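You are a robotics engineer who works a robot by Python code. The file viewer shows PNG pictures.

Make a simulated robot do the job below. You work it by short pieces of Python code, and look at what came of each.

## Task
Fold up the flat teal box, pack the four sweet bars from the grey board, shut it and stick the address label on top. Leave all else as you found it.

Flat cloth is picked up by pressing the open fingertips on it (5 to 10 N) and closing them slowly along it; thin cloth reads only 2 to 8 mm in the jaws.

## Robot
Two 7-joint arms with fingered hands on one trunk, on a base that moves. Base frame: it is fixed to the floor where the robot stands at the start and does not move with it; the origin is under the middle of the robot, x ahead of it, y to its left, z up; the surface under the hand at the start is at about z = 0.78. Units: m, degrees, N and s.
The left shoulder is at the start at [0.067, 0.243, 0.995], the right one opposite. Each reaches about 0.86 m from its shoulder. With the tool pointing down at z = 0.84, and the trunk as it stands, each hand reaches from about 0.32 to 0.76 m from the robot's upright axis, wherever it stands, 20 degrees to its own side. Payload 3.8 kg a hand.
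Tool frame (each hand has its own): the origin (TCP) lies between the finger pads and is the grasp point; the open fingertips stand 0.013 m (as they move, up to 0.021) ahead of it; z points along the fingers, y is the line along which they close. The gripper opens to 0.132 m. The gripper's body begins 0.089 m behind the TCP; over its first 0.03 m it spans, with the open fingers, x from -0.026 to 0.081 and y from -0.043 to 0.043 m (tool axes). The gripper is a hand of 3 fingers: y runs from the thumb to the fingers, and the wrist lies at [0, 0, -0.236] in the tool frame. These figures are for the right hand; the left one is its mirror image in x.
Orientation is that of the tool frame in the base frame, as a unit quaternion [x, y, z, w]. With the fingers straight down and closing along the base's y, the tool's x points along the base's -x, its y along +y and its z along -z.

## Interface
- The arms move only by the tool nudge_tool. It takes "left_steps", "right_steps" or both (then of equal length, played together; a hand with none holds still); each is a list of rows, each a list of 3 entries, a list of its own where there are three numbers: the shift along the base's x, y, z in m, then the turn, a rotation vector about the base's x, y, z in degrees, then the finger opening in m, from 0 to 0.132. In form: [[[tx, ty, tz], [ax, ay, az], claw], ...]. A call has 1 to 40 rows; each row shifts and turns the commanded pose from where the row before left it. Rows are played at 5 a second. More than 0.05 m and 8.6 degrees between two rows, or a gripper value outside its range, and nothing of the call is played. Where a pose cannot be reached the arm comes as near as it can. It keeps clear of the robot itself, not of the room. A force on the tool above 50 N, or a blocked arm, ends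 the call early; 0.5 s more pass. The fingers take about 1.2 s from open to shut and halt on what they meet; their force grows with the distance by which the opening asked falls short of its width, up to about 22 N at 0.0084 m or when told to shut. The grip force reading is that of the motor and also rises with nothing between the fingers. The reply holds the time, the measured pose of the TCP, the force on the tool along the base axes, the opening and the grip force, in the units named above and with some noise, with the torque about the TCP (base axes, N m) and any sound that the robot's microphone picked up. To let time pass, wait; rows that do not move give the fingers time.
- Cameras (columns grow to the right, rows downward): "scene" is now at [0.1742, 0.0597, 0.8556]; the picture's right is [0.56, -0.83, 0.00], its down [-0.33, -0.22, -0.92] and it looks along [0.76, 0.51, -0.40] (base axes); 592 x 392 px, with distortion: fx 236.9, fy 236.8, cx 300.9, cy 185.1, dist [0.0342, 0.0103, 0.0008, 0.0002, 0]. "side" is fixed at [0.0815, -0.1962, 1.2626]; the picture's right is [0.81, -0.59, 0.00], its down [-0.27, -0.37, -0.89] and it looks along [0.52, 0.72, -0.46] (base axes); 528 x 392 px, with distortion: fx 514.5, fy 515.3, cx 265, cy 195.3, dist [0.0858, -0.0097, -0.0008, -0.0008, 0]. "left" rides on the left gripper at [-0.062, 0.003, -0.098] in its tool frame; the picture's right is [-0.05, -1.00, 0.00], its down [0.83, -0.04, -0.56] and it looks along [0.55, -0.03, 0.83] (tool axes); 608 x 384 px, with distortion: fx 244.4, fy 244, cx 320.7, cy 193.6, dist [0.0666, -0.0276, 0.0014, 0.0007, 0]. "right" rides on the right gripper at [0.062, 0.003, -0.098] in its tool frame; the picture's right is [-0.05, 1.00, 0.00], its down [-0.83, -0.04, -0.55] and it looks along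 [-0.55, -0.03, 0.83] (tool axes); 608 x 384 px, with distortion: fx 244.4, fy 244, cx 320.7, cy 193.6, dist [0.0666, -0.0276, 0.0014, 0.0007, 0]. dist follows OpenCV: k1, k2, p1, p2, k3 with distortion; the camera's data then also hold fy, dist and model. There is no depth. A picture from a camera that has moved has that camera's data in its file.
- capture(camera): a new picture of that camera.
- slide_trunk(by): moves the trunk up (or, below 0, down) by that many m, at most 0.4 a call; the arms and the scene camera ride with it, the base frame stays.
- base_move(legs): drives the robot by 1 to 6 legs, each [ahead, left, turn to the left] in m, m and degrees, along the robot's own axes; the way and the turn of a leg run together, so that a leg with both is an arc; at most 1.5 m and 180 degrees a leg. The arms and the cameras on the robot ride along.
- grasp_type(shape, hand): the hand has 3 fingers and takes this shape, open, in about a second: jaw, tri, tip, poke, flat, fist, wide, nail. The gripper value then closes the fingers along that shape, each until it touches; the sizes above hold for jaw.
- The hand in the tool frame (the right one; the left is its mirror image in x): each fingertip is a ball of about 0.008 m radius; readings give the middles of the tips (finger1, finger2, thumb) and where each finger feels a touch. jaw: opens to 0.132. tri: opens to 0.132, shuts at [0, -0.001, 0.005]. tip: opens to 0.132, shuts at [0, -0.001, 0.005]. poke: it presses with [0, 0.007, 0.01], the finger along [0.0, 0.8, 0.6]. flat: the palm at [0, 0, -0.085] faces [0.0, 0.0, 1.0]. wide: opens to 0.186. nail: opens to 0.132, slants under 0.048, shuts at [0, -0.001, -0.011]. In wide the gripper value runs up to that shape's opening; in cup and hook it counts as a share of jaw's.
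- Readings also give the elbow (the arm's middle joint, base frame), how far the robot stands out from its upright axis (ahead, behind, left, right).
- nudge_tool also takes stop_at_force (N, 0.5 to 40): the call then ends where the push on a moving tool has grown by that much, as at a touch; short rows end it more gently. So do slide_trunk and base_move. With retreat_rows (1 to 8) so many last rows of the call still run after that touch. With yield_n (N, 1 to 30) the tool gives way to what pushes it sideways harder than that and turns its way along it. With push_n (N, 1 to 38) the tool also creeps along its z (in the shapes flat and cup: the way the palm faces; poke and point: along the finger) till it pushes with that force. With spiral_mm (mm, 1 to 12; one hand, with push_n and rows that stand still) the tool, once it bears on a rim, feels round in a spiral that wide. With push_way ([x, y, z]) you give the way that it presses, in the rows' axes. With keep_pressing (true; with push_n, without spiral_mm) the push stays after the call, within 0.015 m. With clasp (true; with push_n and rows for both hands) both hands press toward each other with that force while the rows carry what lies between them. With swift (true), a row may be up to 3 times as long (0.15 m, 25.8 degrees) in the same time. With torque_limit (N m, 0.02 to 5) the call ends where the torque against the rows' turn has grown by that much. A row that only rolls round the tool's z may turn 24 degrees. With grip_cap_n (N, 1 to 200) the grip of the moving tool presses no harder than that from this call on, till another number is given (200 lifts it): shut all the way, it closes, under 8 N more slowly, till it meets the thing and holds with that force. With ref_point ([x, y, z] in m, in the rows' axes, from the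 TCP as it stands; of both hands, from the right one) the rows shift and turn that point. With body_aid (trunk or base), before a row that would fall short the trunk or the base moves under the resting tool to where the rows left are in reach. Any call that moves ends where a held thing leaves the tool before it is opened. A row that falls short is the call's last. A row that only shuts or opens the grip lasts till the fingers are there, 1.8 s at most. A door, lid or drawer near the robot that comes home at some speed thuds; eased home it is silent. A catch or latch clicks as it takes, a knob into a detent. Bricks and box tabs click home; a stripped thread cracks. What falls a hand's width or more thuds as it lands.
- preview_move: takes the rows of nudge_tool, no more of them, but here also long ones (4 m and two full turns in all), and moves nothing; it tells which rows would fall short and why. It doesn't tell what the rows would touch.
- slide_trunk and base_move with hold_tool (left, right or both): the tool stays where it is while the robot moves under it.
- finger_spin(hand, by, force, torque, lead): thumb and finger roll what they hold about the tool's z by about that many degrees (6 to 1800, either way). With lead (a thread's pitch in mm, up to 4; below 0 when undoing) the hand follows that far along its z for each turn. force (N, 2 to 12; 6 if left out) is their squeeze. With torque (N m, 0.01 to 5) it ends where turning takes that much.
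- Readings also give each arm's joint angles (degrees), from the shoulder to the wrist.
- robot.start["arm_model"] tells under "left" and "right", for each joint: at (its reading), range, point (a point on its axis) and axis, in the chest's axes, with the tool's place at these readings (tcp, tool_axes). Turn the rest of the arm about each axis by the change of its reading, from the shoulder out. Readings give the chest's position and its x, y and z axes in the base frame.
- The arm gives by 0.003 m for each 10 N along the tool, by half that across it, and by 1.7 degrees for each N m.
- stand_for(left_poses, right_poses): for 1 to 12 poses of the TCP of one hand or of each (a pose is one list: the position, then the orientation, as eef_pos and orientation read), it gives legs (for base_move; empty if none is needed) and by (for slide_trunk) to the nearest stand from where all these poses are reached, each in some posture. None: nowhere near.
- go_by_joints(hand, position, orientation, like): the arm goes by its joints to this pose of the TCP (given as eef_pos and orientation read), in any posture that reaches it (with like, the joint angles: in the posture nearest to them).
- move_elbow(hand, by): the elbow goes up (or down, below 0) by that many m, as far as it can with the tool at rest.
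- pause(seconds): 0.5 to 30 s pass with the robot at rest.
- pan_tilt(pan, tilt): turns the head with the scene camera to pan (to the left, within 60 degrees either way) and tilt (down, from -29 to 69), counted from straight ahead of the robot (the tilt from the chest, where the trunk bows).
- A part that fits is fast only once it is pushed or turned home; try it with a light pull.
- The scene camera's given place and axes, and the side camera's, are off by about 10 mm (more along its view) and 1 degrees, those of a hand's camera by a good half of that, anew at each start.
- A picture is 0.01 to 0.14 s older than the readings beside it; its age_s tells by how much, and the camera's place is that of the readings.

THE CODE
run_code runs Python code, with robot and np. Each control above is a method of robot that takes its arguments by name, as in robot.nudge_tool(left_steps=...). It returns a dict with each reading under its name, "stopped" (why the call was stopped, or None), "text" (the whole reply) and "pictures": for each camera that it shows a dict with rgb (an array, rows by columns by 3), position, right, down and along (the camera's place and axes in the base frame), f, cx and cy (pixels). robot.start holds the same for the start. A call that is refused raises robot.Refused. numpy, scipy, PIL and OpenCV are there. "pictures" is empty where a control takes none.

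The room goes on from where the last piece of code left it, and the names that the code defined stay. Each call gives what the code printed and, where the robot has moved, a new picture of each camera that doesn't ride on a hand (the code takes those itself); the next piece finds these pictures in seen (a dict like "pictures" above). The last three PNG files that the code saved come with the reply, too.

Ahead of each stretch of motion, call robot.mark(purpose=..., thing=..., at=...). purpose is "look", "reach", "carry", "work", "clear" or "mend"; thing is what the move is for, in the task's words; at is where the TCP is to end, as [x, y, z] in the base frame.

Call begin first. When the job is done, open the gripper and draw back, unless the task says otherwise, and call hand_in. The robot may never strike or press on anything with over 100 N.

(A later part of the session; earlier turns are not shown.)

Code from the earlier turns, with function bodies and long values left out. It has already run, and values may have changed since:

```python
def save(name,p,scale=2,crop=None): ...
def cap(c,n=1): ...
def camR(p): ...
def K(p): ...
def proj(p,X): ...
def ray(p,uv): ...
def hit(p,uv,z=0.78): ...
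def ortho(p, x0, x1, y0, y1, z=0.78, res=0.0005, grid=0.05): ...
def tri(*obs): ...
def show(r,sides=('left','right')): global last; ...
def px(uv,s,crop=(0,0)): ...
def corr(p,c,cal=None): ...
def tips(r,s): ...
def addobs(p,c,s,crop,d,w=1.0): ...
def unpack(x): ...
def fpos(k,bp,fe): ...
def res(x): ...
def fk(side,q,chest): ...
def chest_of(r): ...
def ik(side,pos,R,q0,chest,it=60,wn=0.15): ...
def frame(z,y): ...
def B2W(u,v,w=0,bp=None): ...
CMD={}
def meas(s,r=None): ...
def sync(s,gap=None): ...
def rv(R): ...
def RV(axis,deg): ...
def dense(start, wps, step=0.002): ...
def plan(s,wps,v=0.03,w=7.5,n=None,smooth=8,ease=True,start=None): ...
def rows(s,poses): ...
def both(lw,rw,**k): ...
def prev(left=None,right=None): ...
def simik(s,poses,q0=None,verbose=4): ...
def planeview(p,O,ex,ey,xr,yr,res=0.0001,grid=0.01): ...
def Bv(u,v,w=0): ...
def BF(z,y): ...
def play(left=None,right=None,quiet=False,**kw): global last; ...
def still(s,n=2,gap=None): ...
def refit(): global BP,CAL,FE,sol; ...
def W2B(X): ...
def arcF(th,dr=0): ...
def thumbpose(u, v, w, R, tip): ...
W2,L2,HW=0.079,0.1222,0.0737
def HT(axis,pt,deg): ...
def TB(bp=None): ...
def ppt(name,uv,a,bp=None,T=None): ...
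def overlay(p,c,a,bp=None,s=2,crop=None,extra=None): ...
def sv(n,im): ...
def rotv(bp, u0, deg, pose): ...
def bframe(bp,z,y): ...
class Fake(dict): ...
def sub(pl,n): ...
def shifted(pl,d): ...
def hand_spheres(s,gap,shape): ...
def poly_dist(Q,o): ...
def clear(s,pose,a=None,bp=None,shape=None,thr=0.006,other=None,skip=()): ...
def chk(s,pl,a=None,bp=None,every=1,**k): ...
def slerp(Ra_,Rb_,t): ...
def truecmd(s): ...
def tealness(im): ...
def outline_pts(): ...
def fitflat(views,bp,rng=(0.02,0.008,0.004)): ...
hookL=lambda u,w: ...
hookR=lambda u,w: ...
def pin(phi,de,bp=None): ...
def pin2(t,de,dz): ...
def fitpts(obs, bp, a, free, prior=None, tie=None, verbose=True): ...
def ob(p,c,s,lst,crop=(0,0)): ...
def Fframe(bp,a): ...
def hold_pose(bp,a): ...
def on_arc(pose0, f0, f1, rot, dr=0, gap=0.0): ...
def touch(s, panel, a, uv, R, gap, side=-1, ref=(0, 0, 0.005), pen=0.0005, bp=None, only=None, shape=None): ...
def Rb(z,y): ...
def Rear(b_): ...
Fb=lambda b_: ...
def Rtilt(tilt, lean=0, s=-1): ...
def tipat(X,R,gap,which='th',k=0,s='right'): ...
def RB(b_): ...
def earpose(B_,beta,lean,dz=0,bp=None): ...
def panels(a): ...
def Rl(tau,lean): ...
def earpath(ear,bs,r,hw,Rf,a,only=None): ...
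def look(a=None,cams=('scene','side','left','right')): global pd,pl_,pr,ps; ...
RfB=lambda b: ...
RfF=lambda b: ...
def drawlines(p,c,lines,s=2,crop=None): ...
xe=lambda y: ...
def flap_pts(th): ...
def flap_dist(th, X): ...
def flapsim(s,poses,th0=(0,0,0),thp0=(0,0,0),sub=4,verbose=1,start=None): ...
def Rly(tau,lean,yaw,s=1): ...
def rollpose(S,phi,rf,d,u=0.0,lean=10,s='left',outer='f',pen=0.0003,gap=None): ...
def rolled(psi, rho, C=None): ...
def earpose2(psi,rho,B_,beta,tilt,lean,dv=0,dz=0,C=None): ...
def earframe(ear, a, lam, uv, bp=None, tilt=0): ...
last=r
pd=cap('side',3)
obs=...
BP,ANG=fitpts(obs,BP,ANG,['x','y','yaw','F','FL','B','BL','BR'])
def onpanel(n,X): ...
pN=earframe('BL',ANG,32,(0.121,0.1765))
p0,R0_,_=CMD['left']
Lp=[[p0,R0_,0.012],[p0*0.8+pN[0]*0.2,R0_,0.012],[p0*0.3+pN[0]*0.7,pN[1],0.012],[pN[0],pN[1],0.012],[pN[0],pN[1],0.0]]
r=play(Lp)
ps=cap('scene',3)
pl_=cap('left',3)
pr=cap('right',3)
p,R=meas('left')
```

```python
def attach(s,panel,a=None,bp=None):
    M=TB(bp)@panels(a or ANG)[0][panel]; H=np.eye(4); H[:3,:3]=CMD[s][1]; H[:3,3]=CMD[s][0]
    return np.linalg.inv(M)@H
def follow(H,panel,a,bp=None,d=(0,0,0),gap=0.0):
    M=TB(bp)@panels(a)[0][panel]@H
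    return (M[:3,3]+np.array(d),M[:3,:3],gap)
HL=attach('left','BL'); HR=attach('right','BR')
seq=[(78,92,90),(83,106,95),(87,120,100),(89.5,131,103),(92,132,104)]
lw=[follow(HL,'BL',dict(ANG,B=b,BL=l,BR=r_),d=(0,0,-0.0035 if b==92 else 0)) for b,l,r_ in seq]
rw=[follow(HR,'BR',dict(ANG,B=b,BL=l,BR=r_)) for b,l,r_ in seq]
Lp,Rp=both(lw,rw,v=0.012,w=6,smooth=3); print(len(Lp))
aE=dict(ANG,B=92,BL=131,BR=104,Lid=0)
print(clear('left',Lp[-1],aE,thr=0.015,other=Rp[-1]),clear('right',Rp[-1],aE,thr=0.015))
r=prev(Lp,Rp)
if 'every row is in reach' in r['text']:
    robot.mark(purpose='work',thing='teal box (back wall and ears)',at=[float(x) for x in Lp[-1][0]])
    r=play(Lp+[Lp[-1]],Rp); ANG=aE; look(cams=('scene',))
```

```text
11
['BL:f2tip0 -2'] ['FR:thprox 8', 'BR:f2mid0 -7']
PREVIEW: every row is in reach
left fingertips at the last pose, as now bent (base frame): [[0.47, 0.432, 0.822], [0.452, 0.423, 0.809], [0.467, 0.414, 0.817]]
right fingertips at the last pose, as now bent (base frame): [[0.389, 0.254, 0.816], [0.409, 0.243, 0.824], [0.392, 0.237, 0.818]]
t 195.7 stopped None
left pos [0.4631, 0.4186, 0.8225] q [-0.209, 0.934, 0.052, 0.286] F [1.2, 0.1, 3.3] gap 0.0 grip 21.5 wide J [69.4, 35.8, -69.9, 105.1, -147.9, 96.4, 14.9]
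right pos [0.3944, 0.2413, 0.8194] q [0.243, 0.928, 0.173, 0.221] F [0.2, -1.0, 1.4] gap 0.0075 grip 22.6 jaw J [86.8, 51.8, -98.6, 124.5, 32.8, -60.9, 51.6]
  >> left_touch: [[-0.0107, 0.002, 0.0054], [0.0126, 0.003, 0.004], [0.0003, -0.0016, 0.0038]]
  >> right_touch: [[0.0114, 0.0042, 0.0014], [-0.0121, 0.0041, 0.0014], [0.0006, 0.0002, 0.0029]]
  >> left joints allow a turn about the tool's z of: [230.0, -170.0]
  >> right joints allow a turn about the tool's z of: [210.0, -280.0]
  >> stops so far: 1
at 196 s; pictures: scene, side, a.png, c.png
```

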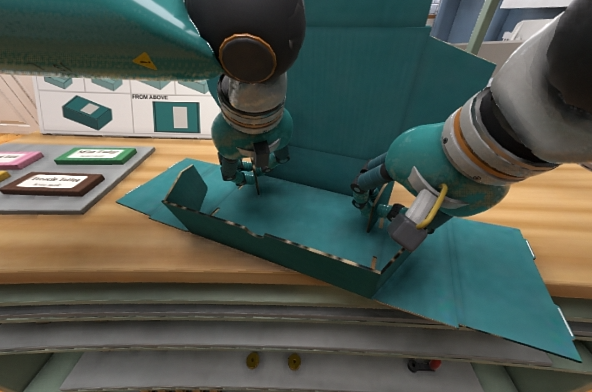

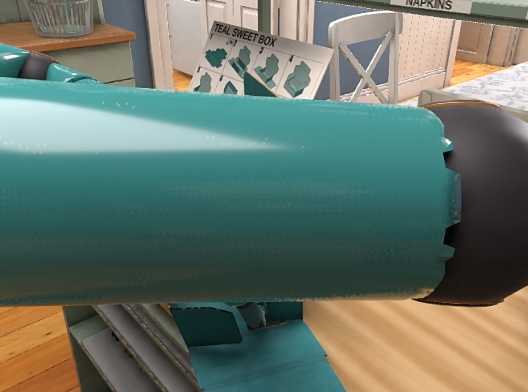

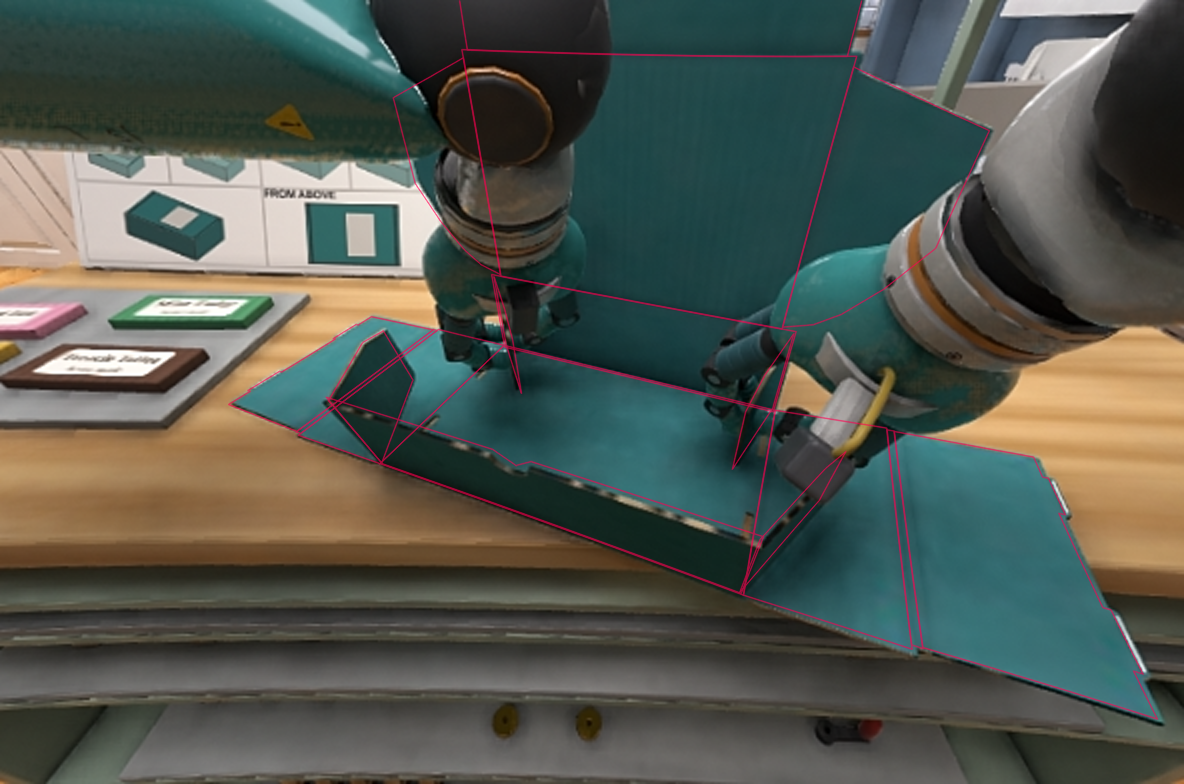

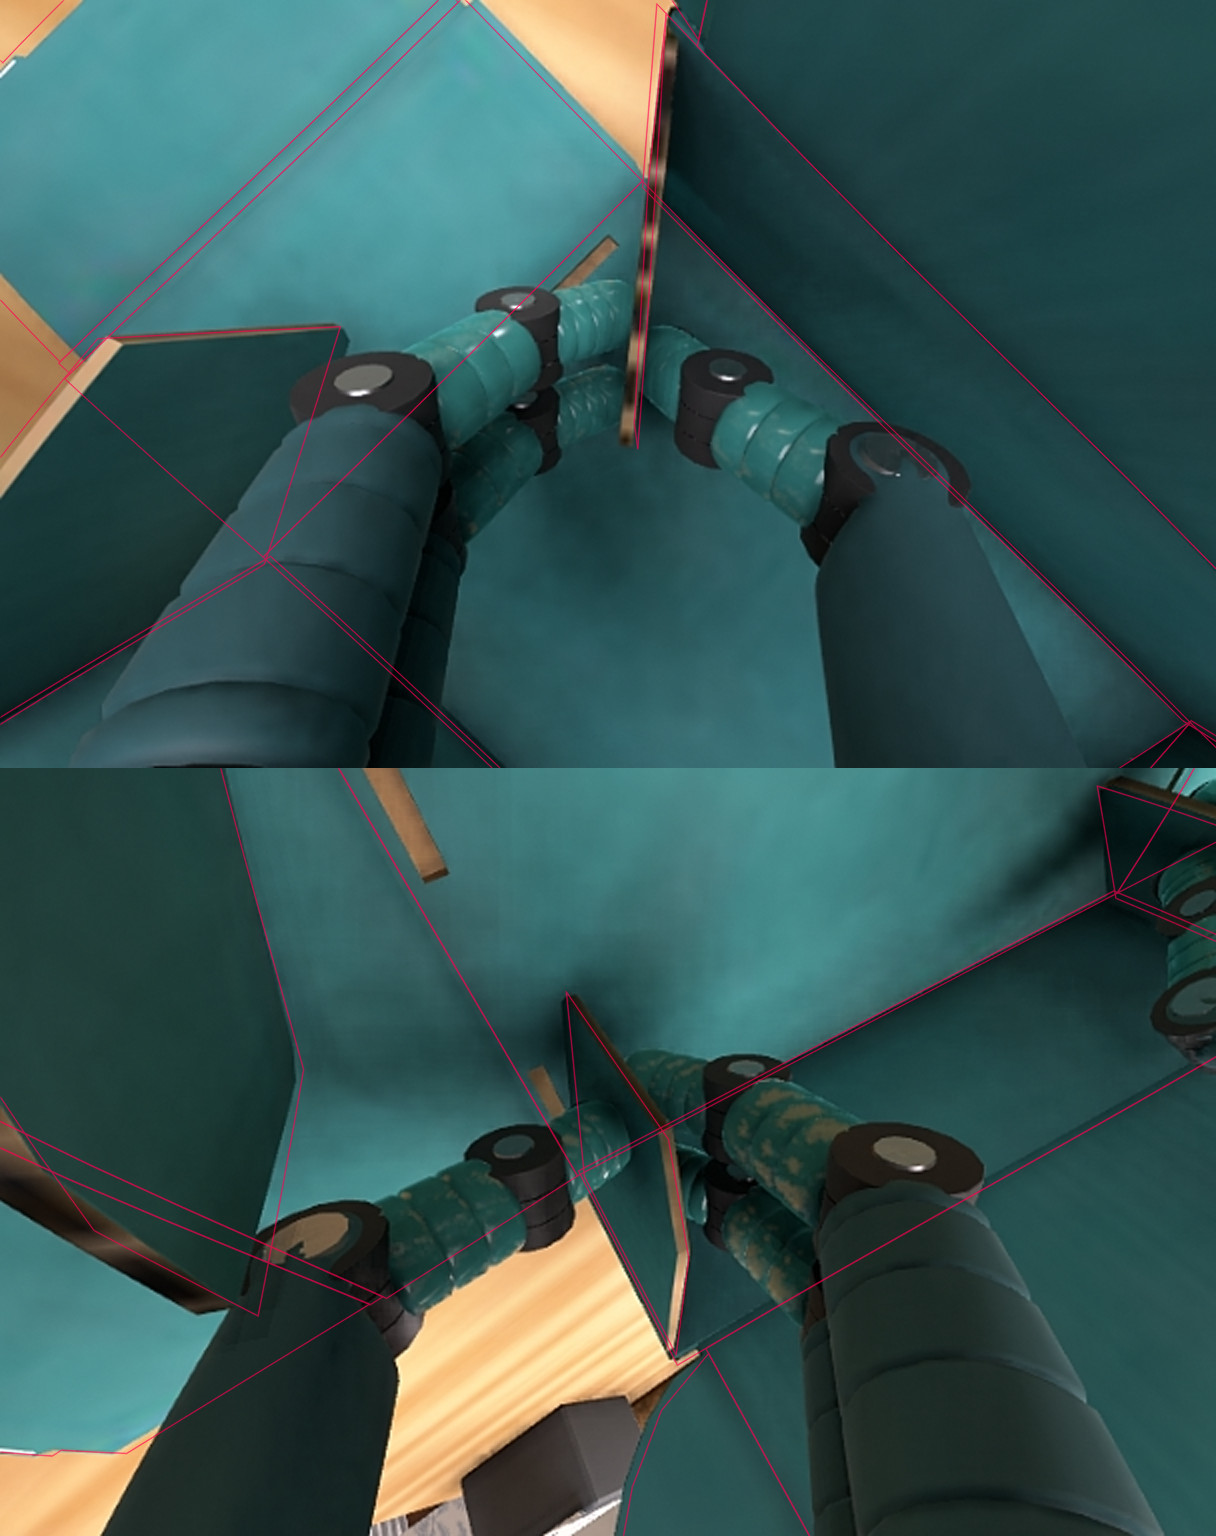

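```python
pR0,RR0,_=CMD['right']; print(W2B(pR0))
def Rr(tau,lean,yaw): return Rly(tau,lean,yaw,s=-1)
RH=Rr(80,0,12)
out=[(pR0+[0,0,0.002],RR0,0.028),(pR0+Bv(0,0.002,0.04),RR0,0.03),(B2W(-0.005,-0.15,0.108),slerp(RR0,RH,0.3),0.015),(B2W(-0.04,-0.26,0.08),slerp(RR0,RH,0.75),0),(B2W(-0.052,-0.305,0.02),RH,0),(B2W(-0.052,-0.298,-0.022),RH,0),(B2W(-0.05,-0.275,-0.03),RH,0),(B2W(-0.048,-0.25,-0.026),RH,0)]
Ra=plan('right',out,v=0.03,smooth=6); print(len(Ra)); chk('right',Ra,dict(ANG),thr=0.006,other=CMD['left'])
lift=[(B2W(-0.048,-0.24,0.005),RH,0),(B2W(-0.046,-0.226,0.04),Rr(79,0,12),0),(B2W(-0.04,-0.208,0.068),Rr(78,0,11),0),(B2W(-0.03,-0.194,0.085),Rr(78,0,10),0)]
Rb_=plan('right',lift,v=0.016,smooth=5,start=Ra[-1]); print(len(Rb_)); chk('right',Rb_,None,thr=0.012)
o=flapsim('right',Rb_,(6,0,0),(8,0,0),start=Ra[-1])
r=prev(None,Ra+Rb_)
q=simik('right',Ra+Rb_,verbose=4)
```

```text
[ 0.0216 -0.1089  0.0401]
16
  r 0 ['BR:f2mid0 -2']
  r 14 ['IR:f1mid 2']
  r 15 ['IR:f1mid -11']
10
0 [-0.048 -0.248 -0.019] 0.0 [11.  4.  4.] [('f1prox0', 'I', np.float64(-0.0))]
1 [-0.048 -0.244 -0.007] 0.0 [13.  7.  7.] [('f1prox0', 'I', np.float64(-0.1))]
2 [-0.048 -0.239  0.007] 0.0 [15. 10.  9.] [('f1prox0', 'I', np.float64(-0.1))]
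3 [-0.047 -0.234  0.021] 0.0 [18. 12. 12.] [('f1prox0', 'I', np.float64(-0.1))]
4 [-0.046 -0.228  0.034] 0.0 [21. 14. 13.] [('f1mid', 'I', np.float64(-0.0)), ('f1prox0', 'I', np.float64(-0.0))]
5 [-0.045 -0.222  0.047] 0.0 [30. 12. 11.] [('f1tip0', 'I', np.float64(-0.2))]
6 [-0.042 -0.214  0.059] 0.0 [37. 13. 12.] [('f1tip0', 'I', np.float64(-0.2))]
7 [-0.038 -0.206  0.071] 0.0 [43. 15. 13.] [('f1tip0', 'I', np.float64(-0.2))]
8 [-0.033 -0.198  0.08 ] 0.0 [46. 18. 16.] [('f1tip0', 'I', np.float64(-0.2))]
9 [-0.03  -0.194  0.085] 0.0 [47. 20. 18.] [('f1tip0', 'I', np.float64(-0.2))]
PREVIEW: every row is in reach
right fingertips at the last pose, as now bent (base frame): [[0.311, 0.184, 0.872], [0.333, 0.174, 0.873], [0.319, 0.173, 0.86]]
r 0 [0.394 0.24  0.823] [ 87.  52. -98. 125.  32. -62.  52.] 0.0 0.0 elb [ 0.28 -0.08  1.15] wr [0.28 0.19 1.02]
r 4 [0.363 0.215 0.885] [ 82.  70. -94. 139.  24. -49.  54.] 0.0 0.0 elb [ 0.22 -0.16  1.17] wr [0.24 0.11 1.06]
r 8 [0.3   0.127 0.866] [ 10.  86. -41. 133. -46.  -1.  95.] 0.0 0.0 elb [ 0.01 -0.25  1.12] wr [ 0.18 -0.05  0.97]
r 12 [0.267 0.078 0.78 ] [-13.  48. -10. 101. -41.  48.  68.] 0.0 0.0 elb [-0.11 -0.16  0.96] wr [ 0.15 -0.13  0.82]
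r 16 [0.287 0.128 0.763] [ -7.  44. -17. 101. -46.  42.  70.] 0.0 0.0 elb [-0.09 -0.15  0.93] wr [ 0.17 -0.08  0.8 ]
r 20 [0.294 0.146 0.816] [ -7.  51. -18. 113. -48.  32.  80.] 0.0 0.0 elb [-0.08 -0.17  0.96] wr [ 0.18 -0.06  0.86]
r 24 [0.315 0.171 0.862] [  1.  59. -23. 120. -51.  24.  91.] 0.0 0.0 elb [-0.03 -0.2   0.99] wr [ 0.21 -0.03  0.91]
r 25 [0.32  0.174 0.867] [  3.  59. -24. 120. -51.  23.  93.] 0.0 0.0 elb [-0.02 -0.2   0.99] wr [ 0.21 -0.03  0.92]
at 196 s; pictures: scene, side
```

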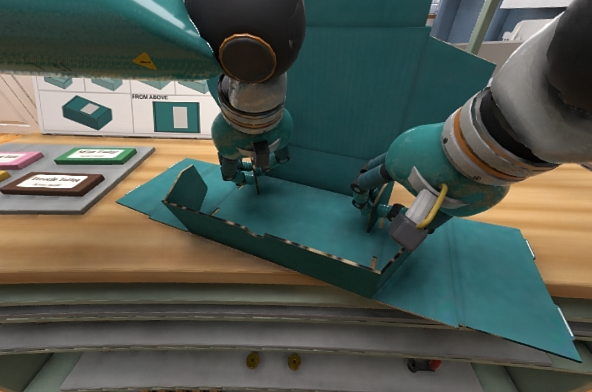

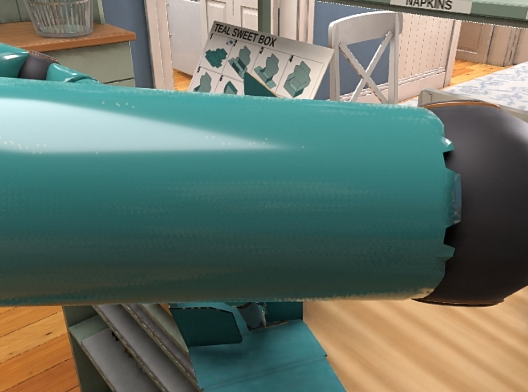

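```python
pL,RL,_=CMD['left']; pR,RR,_=CMD['right']
robot.mark(purpose='work',thing='teal box (hold down)',at=[float(x) for x in pL+[0,0,-0.006]])
Lp=[[pL+Bv(-0.0005,0,-0.002),RL,0.0],[pL+Bv(-0.001,0,-0.004),RL,0.0]]
Rp=[[pR+Bv(-0.0005,0,-0.002),RR,0.0],[pR+Bv(-0.001,0,-0.0035),RR,0.0]]
r=play(Lp,Rp)
r=robot.nudge_tool(left_steps=[[[0,0,0],[0,0,0],0.0]]*3,push_n=13,push_way=[0,0,-1],keep_pressing=True); show(r)
print(truecmd('left'),CMD['left'][0])
ps=cap('scene',2); pl_=cap('left',2); pr=cap('right',2)
sv('c.png',np.vstack([overlay(pl_,'left',ANG,s=2),overlay(pr,'right',ANG,s=2)]))
```

```text
t 196.5 stopped None
left pos [0.4629, 0.4202, 0.822] q [-0.21, 0.933, 0.052, 0.288] F [2.2, 0.6, 12.8] gap 0.0 grip 21.9 wide J [71.8, 36.6, -73.3, 105.0, -146.2, 94.5, 17.5]
right pos [0.3942, 0.2403, 0.8192] q [0.243, 0.928, 0.174, 0.223] F [1.2, -5.1, 10.5] gap 0.0077 grip 22.7 jaw J [86.4, 51.6, -98.6, 124.2, 32.2, -61.0, 51.9]
  >> left_touch: [[-0.0115, 0.0033, 0.0048], [0.0119, 0.0028, 0.0051], [-0.0005, -0.0008, 0.0038]]
  >> right_touch: [[0.0112, 0.0033, 0.0019], [-0.012, 0.0037, 0.0006], [0.0001, -0.0001, 0.002]]
  >> left joints allow a turn about the tool's z of: [240.0, -170.0]
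  >> right joints allow a turn about the tool's z of: [210.0, -280.0]
  >> stops so far: 1
t 197.3 stopped None
left pos [0.4629, 0.4202, 0.822] q [-0.21, 0.933, 0.052, 0.288] F [3.1, 1.7, 11.8] gap 0.0 grip 22.4 wide J [71.9, 36.7, -73.3, 105.1, -146.1, 94.5, 17.5]
right pos [0.3942, 0.2404, 0.8193] q [0.243, 0.928, 0.174, 0.223] F [1.8, -2.8, 10.6] gap 0.0072 grip 21.7 jaw J [86.5, 51.6, -98.6, 124.3, 32.2, -61.0, 51.9]
  >> left_mean force: [3.14, 1.23, 12.85]
  >> left_touch: [[-0.0113, 0.0024, 0.0043], [0.0119, 0.0026, 0.0048], [-0.0002, -0.0009, 0.0044]]
  >> right_mean force: [1.89, -3.5, 10.44]
  >> right_touch: [[0.0109, 0.0041, 0.0019], [-0.0117, 0.0036, 0.0011], [0.0005, 0.0003, 0.0031]]
  >> left joints allow a turn about the tool's z of: [240.0, -170.0]
  >> stops so far: 1
[0.4617 0.4189 0.8169] [0.4619 0.4199 0.8165]
at 197 s; pictures: scene, side, c.png
```

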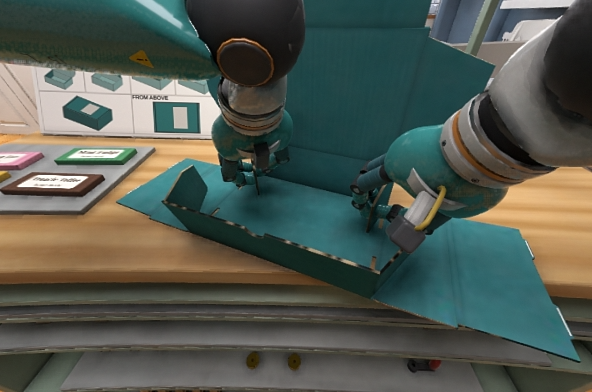

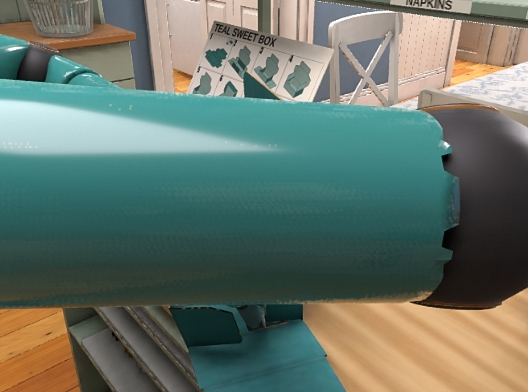

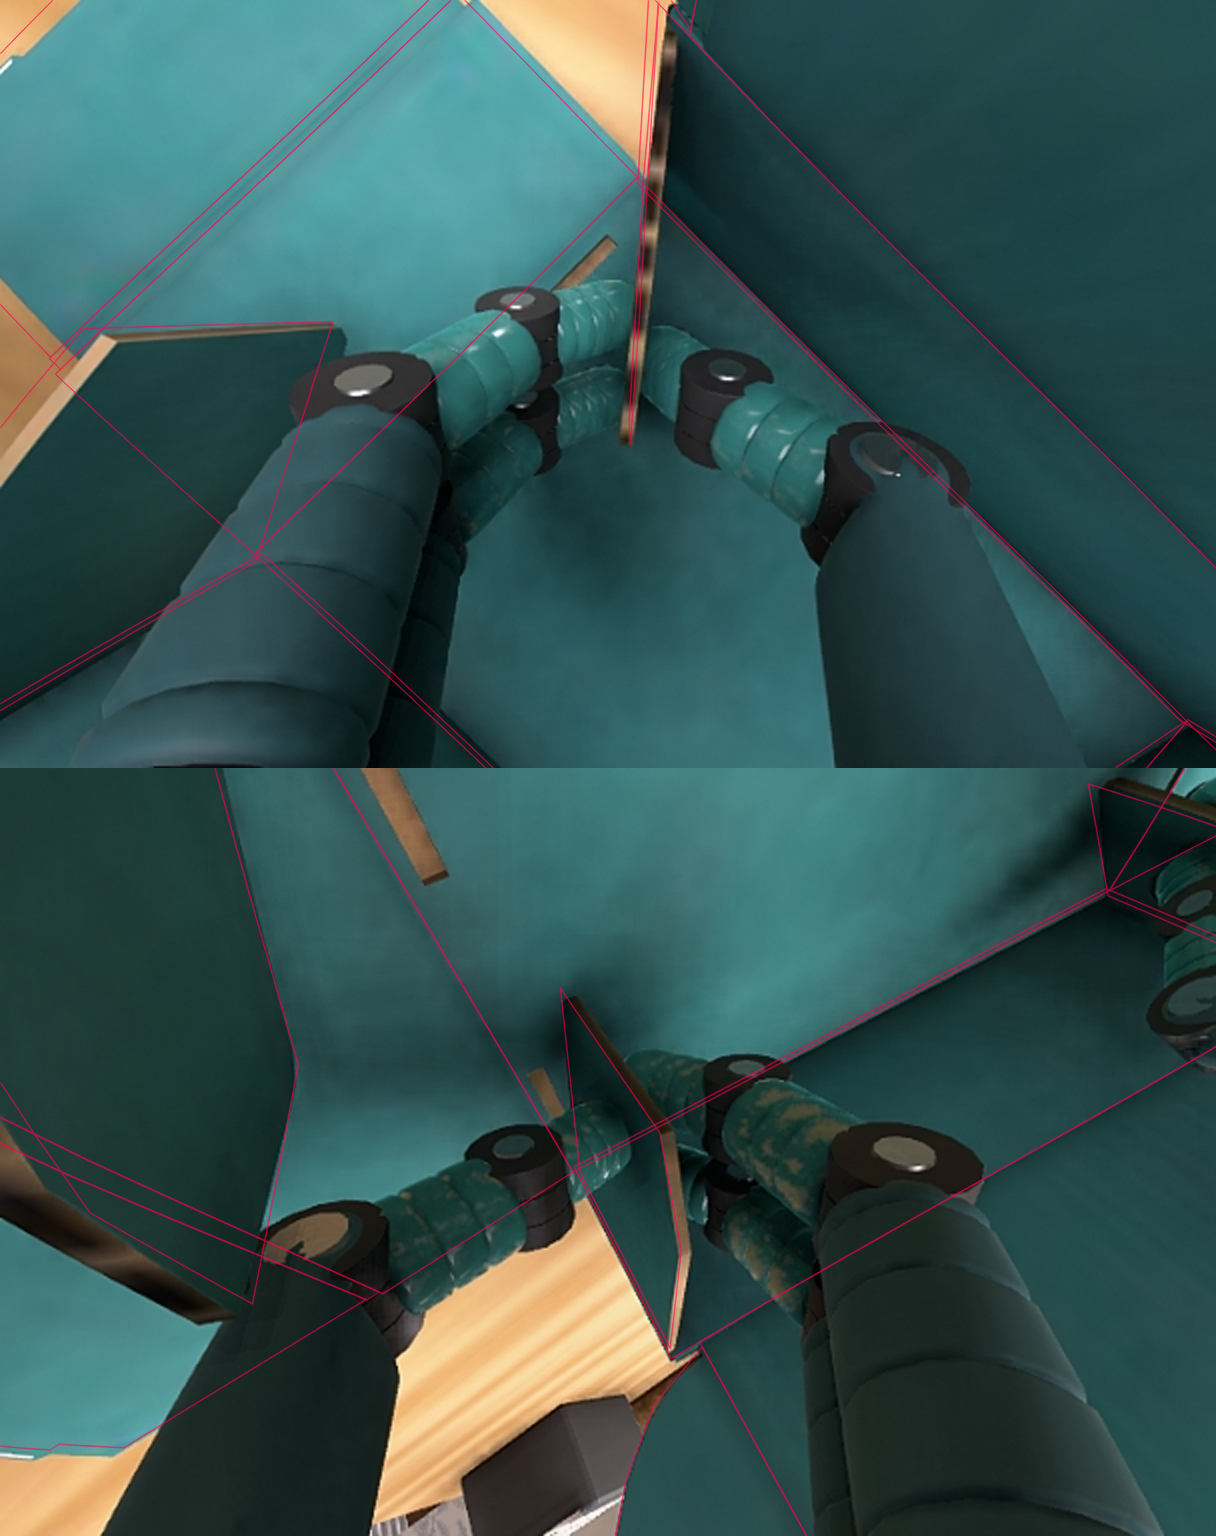

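```python
pR0,RR0,_=CMD['right']
out=[(pR0+[0,0,0.006],RR0,0.026),(pR0+Bv(0,0.002,0.045),RR0,0.03),(B2W(-0.005,-0.15,0.108),slerp(RR0,RH,0.3),0.015),(B2W(-0.04,-0.26,0.08),slerp(RR0,RH,0.75),0),(B2W(-0.052,-0.303,0.02),RH,0),(B2W(-0.052,-0.296,-0.028),RH,0),(B2W(-0.051,-0.268,-0.043),RH,0),(B2W(-0.05,-0.238,-0.04),RH,0)]
Ra=plan('right',out,v=0.03,smooth=6)
Ra=[[pR0+[0,0,0.004],RR0,0.024],[pR0+[0,0,0.004],RR0,0.028]]+Ra[1:]
for p in Ra:
    if p[2]<0.0035: p[2]=0.0
chk('right',Ra,dict(ANG),thr=0.005,other=CMD['left'])
lift=[(B2W(-0.05,-0.232,-0.003),RH,0),(B2W(-0.047,-0.222,0.038),Rr(79,0,12),0),(B2W(-0.04,-0.208,0.068),Rr(78,0,11),0),(B2W(-0.03,-0.195,0.084),Rr(78,0,10),0)]
Rb_=plan('right',lift,v=0.017,smooth=5,start=Ra[-1]); chk('right',Rb_,None,thr=0.01)
robot.mark(purpose='reach',thing='teal box (right side flap)',at=[float(x) for x in Ra[-1][0]])
r=play(None,Ra,quiet=True); print(r['stopped'],r['right_contact_force'],r['left_contact_force'],r['right_eef_pos'],Ra[-1][0])
if not r['stopped']:
    robot.mark(purpose='work',thing='teal box (right side wall)',at=[float(x) for x in Rb_[-1][0]])
    r=play(None,Rb_); print(r['left_contact_force']); ANG.update(SR=46,PR=19,IR=17,FR=76)
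look()
```

```text
r 0 ['BR:f2mid0 3']
  r 1 ['BR:f2mid0 5']
  r 15 ['IR:f1prox0 0']
  r 16 ['IR:f1prox0 -5']
None [-1.1, -0.3, 0.6] [2.5, 1.1, 13.6] [0.2884, 0.1387, 0.74] [0.2875 0.1379 0.742 ]
t 204.8 stopped None
right pos [0.3185, 0.1741, 0.8626] q [0.181, 0.756, 0.612, 0.145] F [-0.7, -0.1, -1.5] gap 0.0 grip 22.1 jaw J [2.0, 57.5, -22.3, 119.7, -54.7, 25.3, 95.3]
  >> left_touch: [[-0.0118, 0.002, 0.0044], [0.0121, 0.0027, 0.0039], [0.0003, -0.0009, 0.0031]]
  >> right_touch: [[0.0137, 0.0238, -0.0037], -, -]
  >> right joints allow a turn about the tool's z of: [180.0, -280.0]
  >> stops so far: 1
[2.6, 1.0, 13.3]
at 205 s; pictures: scene, side, a.png, c.png, b.png
```

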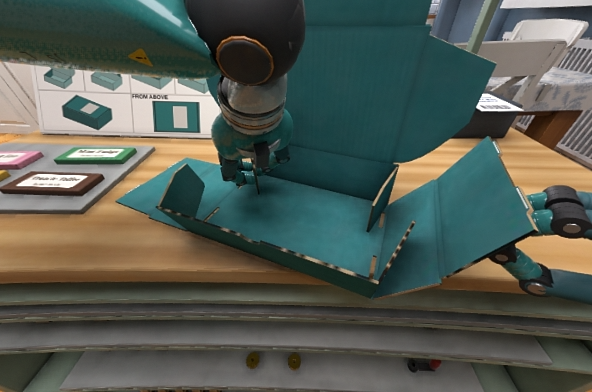

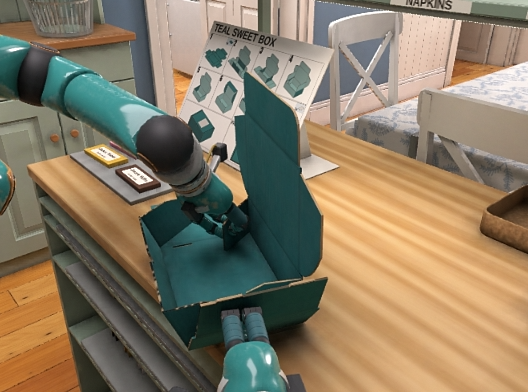

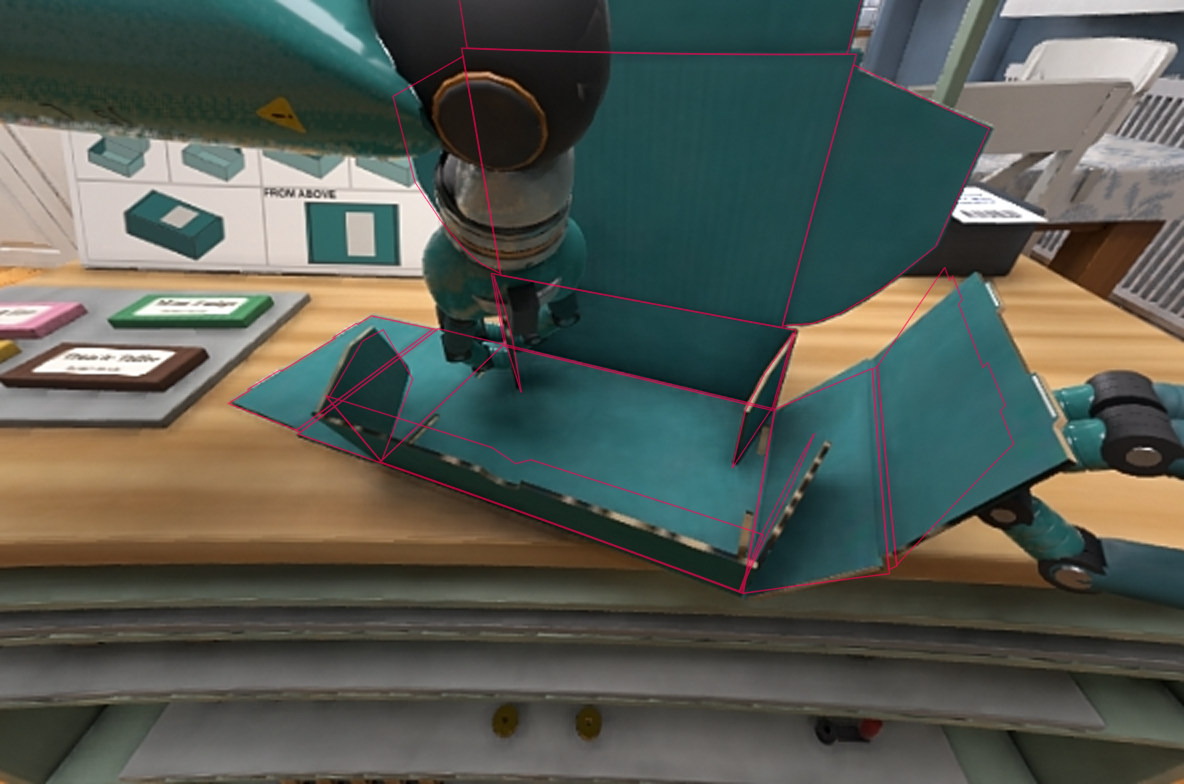

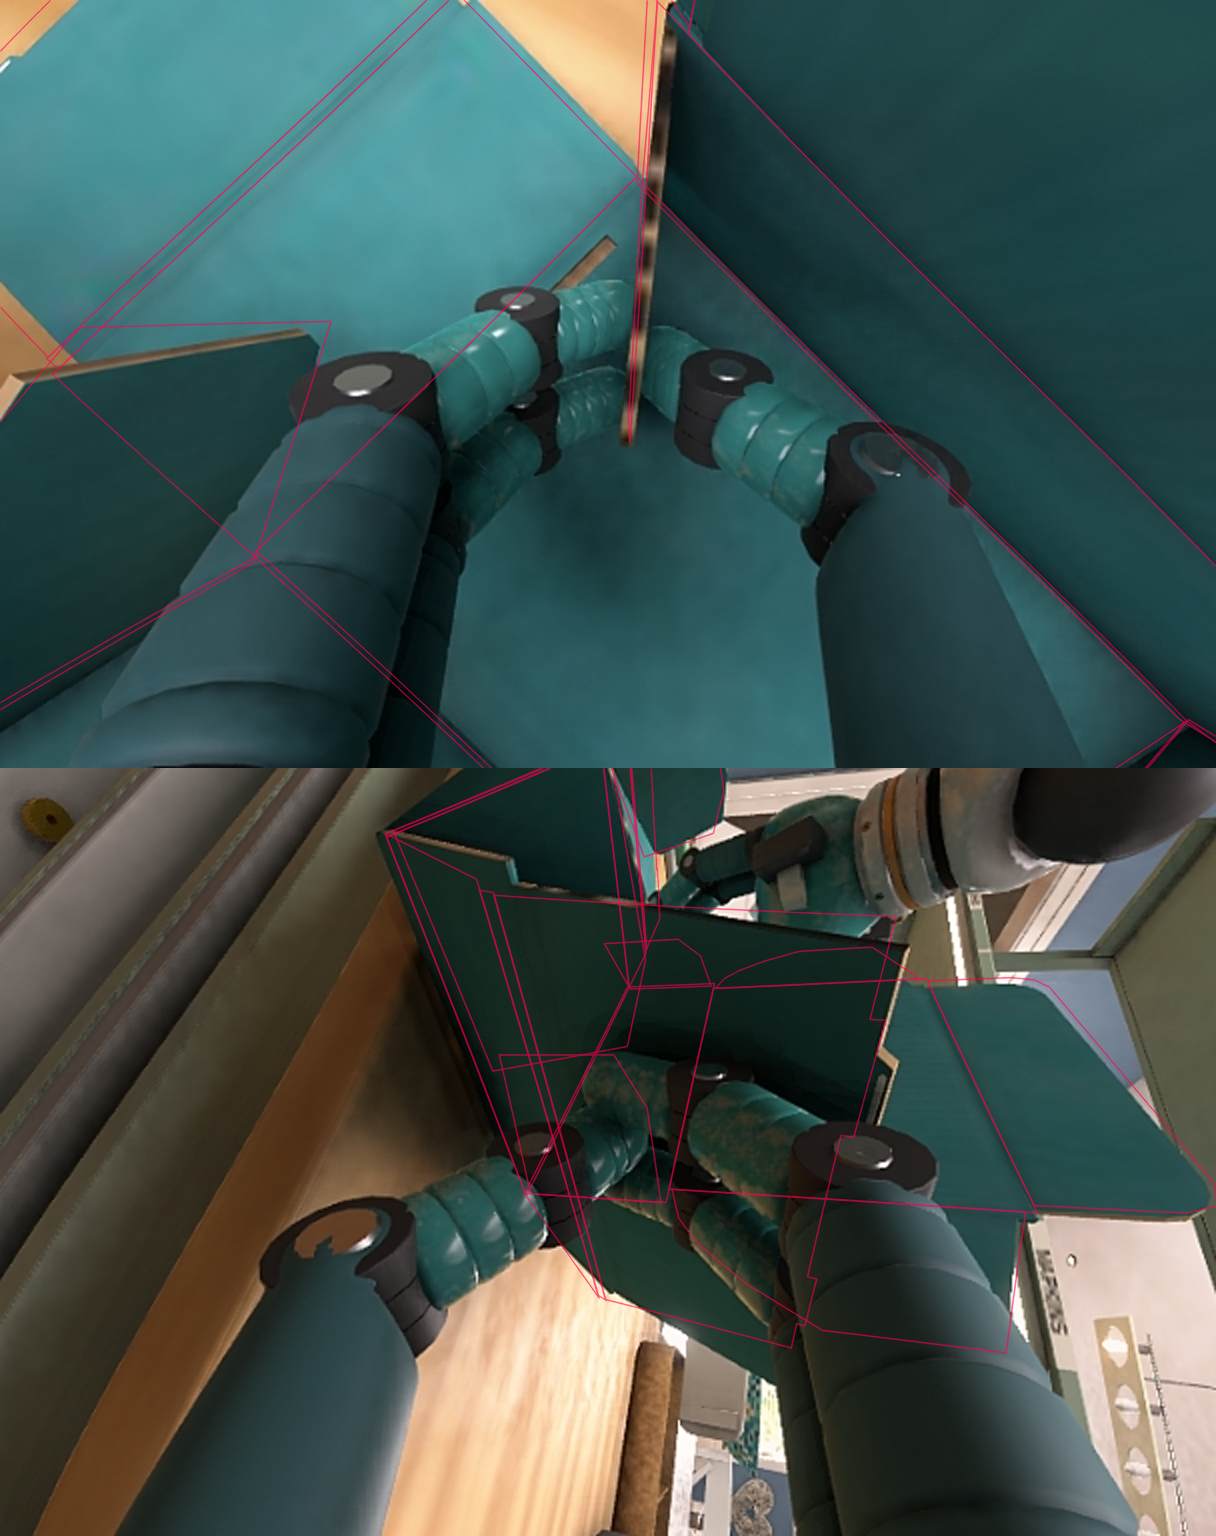

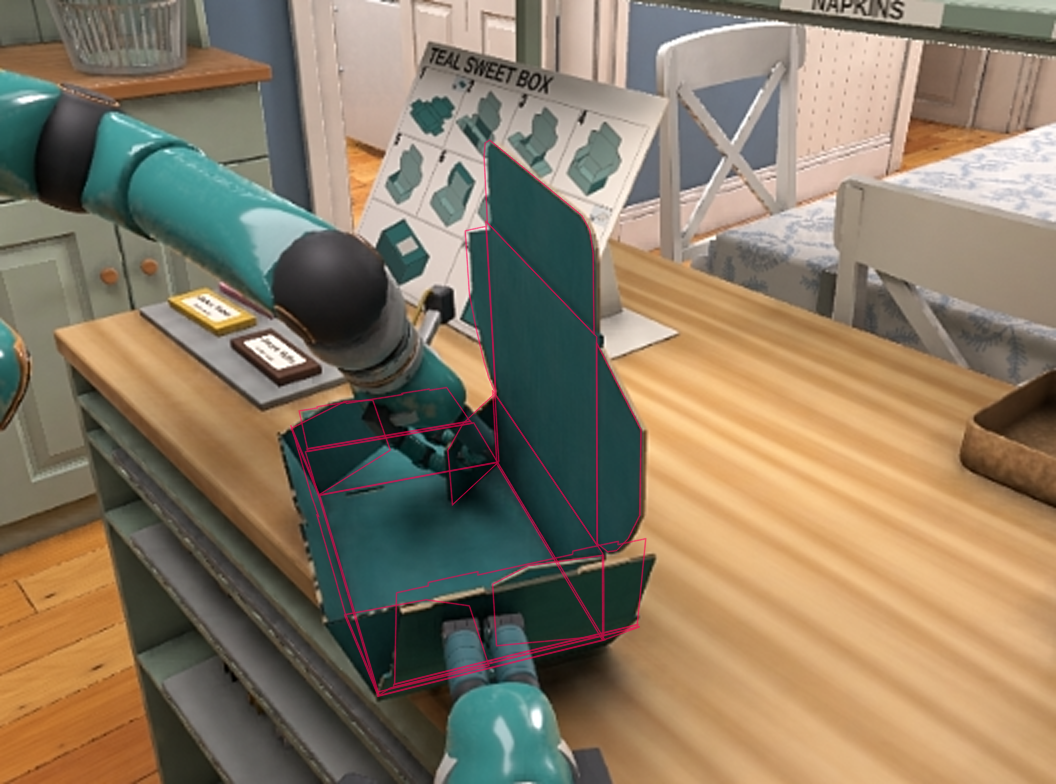

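```python
obs=ob(ps,'scene',2,[('IL',(-.0735,.2744),(230,403)),('IL',(.0735,.2744),(371,316)),('F',(-.1527,.121),(315,414)),('F',(-.1527,-.121),(755,566)),('bot',(-W2,-L2),(747,593)),('SR',(-W2,-.1965),(890,572)),('IR',(.0735,-.2744),(978,273)),('IR',(-.0735,-.2744),(1069,463)),('FR',(-.1347,-.1953),(827,442)),('BR',(.0815,-.1953),(735,464)),('FL',(-.1347,.1953),(372,327))])
obs+=ob(pd,'side',2,[('IR',(.0735,-.2744),(654,556)),('IR',(-.0735,-.2744),(375,614)),('F',(-.1527,-.121),(324,618)),('F',(-.1527,.121),(281,434)),('bot',(-W2,-L2),(378,698))])
obs+=ob(pr,'right',2,[('IR',(-.0735,-.2744),(908,946-768)),('SR',(-W2,-.1965),(513,858-768)),('bot',(-W2,-L2),(381,833-768))])
def tie(a): a['IR']=a['PR']*0.9
BP,ANG=fitpts(obs,BP,ANG,['x','y','yaw','F','FR','FL','BR','SR','PR'],tie=tie)
print(W2B(meas('right')[0]),W2B(CMD['right'][0]))
def rp(S,phi,rf,d,u=0.0,lean=8,gap=None): return rollpose(S,phi,rf,d,u=u,lean=lean,s='right',outer='th',gap=gap)
up=[(B2W(-0.024,-0.178,0.085),Rr(79,0,10),0.022),(B2W(-0.016,-0.157,0.081),Rr(81,0,9),0.044),rp(76,42,0.055,0.038,u=-0.01)[0],rp(84,48,0.055,0.044,u=-0.004)[0],rp(89.5,60,0.054,0.049)[0],rp(89.5,75,0.053,0.05)[0]]
Rc=plan('right',up,v=0.013,smooth=5); print(len(Rc)); chk('right',Rc,dict(ANG,B=86,BR=90,FR=90),thr=0.008,skip=('SR','PR','IR','FR','BR'),other=CMD['left'])
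o2=flapsim('right',Rc,(ANG['SR'],ANG['PR'],ANG['IR']),(ANG['SR']/2,ANG['PR']/2,ANG['IR']/2),start=CMD['right'])
for S,phi,rf,d in ((89.5,90,0.052,0.05),(89.5,115,0.047,0.05),(89.5,140,0.04,0.05),(90,160,0.032,0.05),(90,180,0.026,0.05)):
    pz,tau=rp(S,phi,rf,d)
    print(S,phi,W2B(pz[0]).round(3),'tau',round(tau),'gap',round(pz[2],3),clear('right',pz,dict(ANG,B=86,Lid=0,BR=90,FR=90,F=80,SR=S,PR=phi/2,IR=phi/2),thr=0.01,other=CMD['left'],skip=('FR','BR')))
```

```text
bp [ 0.4047  0.3499  0.782  -0.3033] yaw -17.38 {'F': 67.7, 'B': 92.0, 'FR': 73.0, 'FL': 71.8, 'BR': 103.5, 'BL': 131.0, 'SR': 51.6, 'SL': 0.2, 'PR': 7.7, 'IR': 6.9}
 resid [ 0.5  1.1  2.   1.6  1.9  6.5  0.5  2.6  0.1  2.5  0.   0.6 12.5  2.   2.4  1.1  0.6  4.7  1.4]
[-0.0298 -0.1935  0.0806] [-0.0288 -0.1942  0.084 ]
11
0 [-0.027 -0.188  0.084] 0.008 [51. 21. 19.] [('f1tip0', 'I', np.float64(-0.3))]
1 [-0.024 -0.178  0.085] 0.022 [54. 26. 23.] [('f1tip0', 'I', np.float64(-0.3)), ('thtip0', 'P', np.float64(-0.0))]
2 [-0.02  -0.166  0.083] 0.034 [61. 25. 23.] [('f1tip0', 'I', np.float64(-0.3)), ('thtip0', 'S', np.float64(-0.1))]
3 [-0.015 -0.155  0.082] 0.045 [66. 25. 23.] [('f1tip0', 'I', np.float64(-0.3)), ('thtip0', 'S', np.float64(-0.1))]
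4 [-0.011 -0.144  0.083] 0.048 [75. 23. 21.] [('f1tip0', 'I', np.float64(-0.2)), ('thtip0', 'S', np.float64(-0.3))]
5 [-0.008 -0.134  0.085] 0.051 [80. 24. 22.] [('f1tip0', 'I', np.float64(-0.2)), ('thtip0', 'S', np.float64(-0.3))]
6 [-0.005 -0.126  0.086] 0.054 [84. 26. 24.] [('f1tip0', 'I', np.float64(-0.2)), ('thtip0', 'S', np.float64(-0.3))]
7 [-0.003 -0.119  0.085] 0.056 [87. 29. 27.] [('f1tip0', 'I', np.float64(-0.3)), ('thtip0', 'S', np.float64(-0.3))]
8 [-0.001 -0.112  0.084] 0.058 [89. 32. 30.] [('f1tip0', 'I', np.float64(-0.3)), ('thtip0', 'S', np.float64(-0.3))]
9 [-0.001 -0.108  0.081] 0.058 [89. 37. 34.] [('f1tip0', 'I', np.float64(-0.3)), ('thtip0', 'S', np.float64(-0.3))]
10 [-0.001 -0.107  0.079] 0.058 [89. 39. 37.] [('f1tip0', 'I', np.float64(-0.3)), ('thtip0', 'S', np.float64(-0.3))]
89.5 90 [-0.001 -0.103  0.073] tau 30 gap 0.056 ['SR:thtip0 -1', 'IR:f1tip0 -1']
89.5 115 [-0.001 -0.102  0.06 ] tau 17 gap 0.049 ['SR:thtip0 -1', 'IR:f1tip0 -1']
89.5 140 [-0.001 -0.106  0.046] tau 5 gap 0.037 ['SR:thtip0 -1', 'IR:f1tip0 -1']
90 160 [-0.001 -0.112  0.035] tau -1 gap 0.023 ['SR:thtip0 -1', 'IR:f1tip0 -1']
90 180 [-0.001 -0.12   0.029] tau -4 gap 0.007 ['SR:thtip0 -1', 'IR:f1tip0 -1']
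at 205 s; pictures: none, as the robot has not moved
```

```python
CMD['left'][0]=truecmd('left')
mL=meas('left')[0]; RL=CMD['left'][1]
tL=(mL+Bv(0.0042,0,0.0028),RV(Bv(0,1,0),5.8)@RL,0.0)
Lp=plan('left',[tL],n=3,smooth=0); 
Rc2=still('right',2)+Rc
r=prev(Lp,Rc2)
robot.mark(purpose='work',thing='teal box (right side wall)',at=[float(x) for x in Rc[-1][0]])
r=play(Lp,Rc2); ANG.update(B=86.5,Lid=-0.5,SR=89.5,PR=39,IR=37,BR=90,FR=90,F=71); look()
```

```text
PREVIEW: every row is in reach
left fingertips at the last pose, as now bent (base frame): [[0.475, 0.431, 0.826], [0.456, 0.423, 0.814], [0.471, 0.413, 0.821]]
right fingertips at the last pose, as now bent (base frame): [[0.362, 0.256, 0.857], [0.385, 0.248, 0.86], [0.372, 0.248, 0.857]]
t 208.2 stopped None
left pos [0.4672, 0.4193, 0.8258] q [-0.204, 0.945, 0.076, 0.244] F [3.1, 1.7, 5.0] gap 0.0 grip 22.5 wide J [74.0, 35.3, -71.5, 100.4, -139.1, 95.6, 12.7]
right pos [0.3725, 0.2489, 0.8614] q [0.161, 0.923, 0.328, 0.12] F [-1.6, -0.9, 4.4] gap 0.0579 grip 0.0 jaw J [37.1, 47.0, -35.2, 125.2, -125.9, 66.5, 172.5]
  >> left_touch: [[-0.0101, 0.002, 0.0049], [0.0121, 0.0026, 0.0046], [-0.0001, -0.0017, 0.0031]]
  >> right_touch: [[0.0163, 0.0391, 0.0145], -, -]
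  >> left joints allow a turn about the tool's z of: [210.0, -180.0]
  >> right joints allow a turn about the tool's z of: [40.0, -360.0]
  >> stops so far: 1
at 208 s; pictures: scene, side, a.png, c.png, b.png
```

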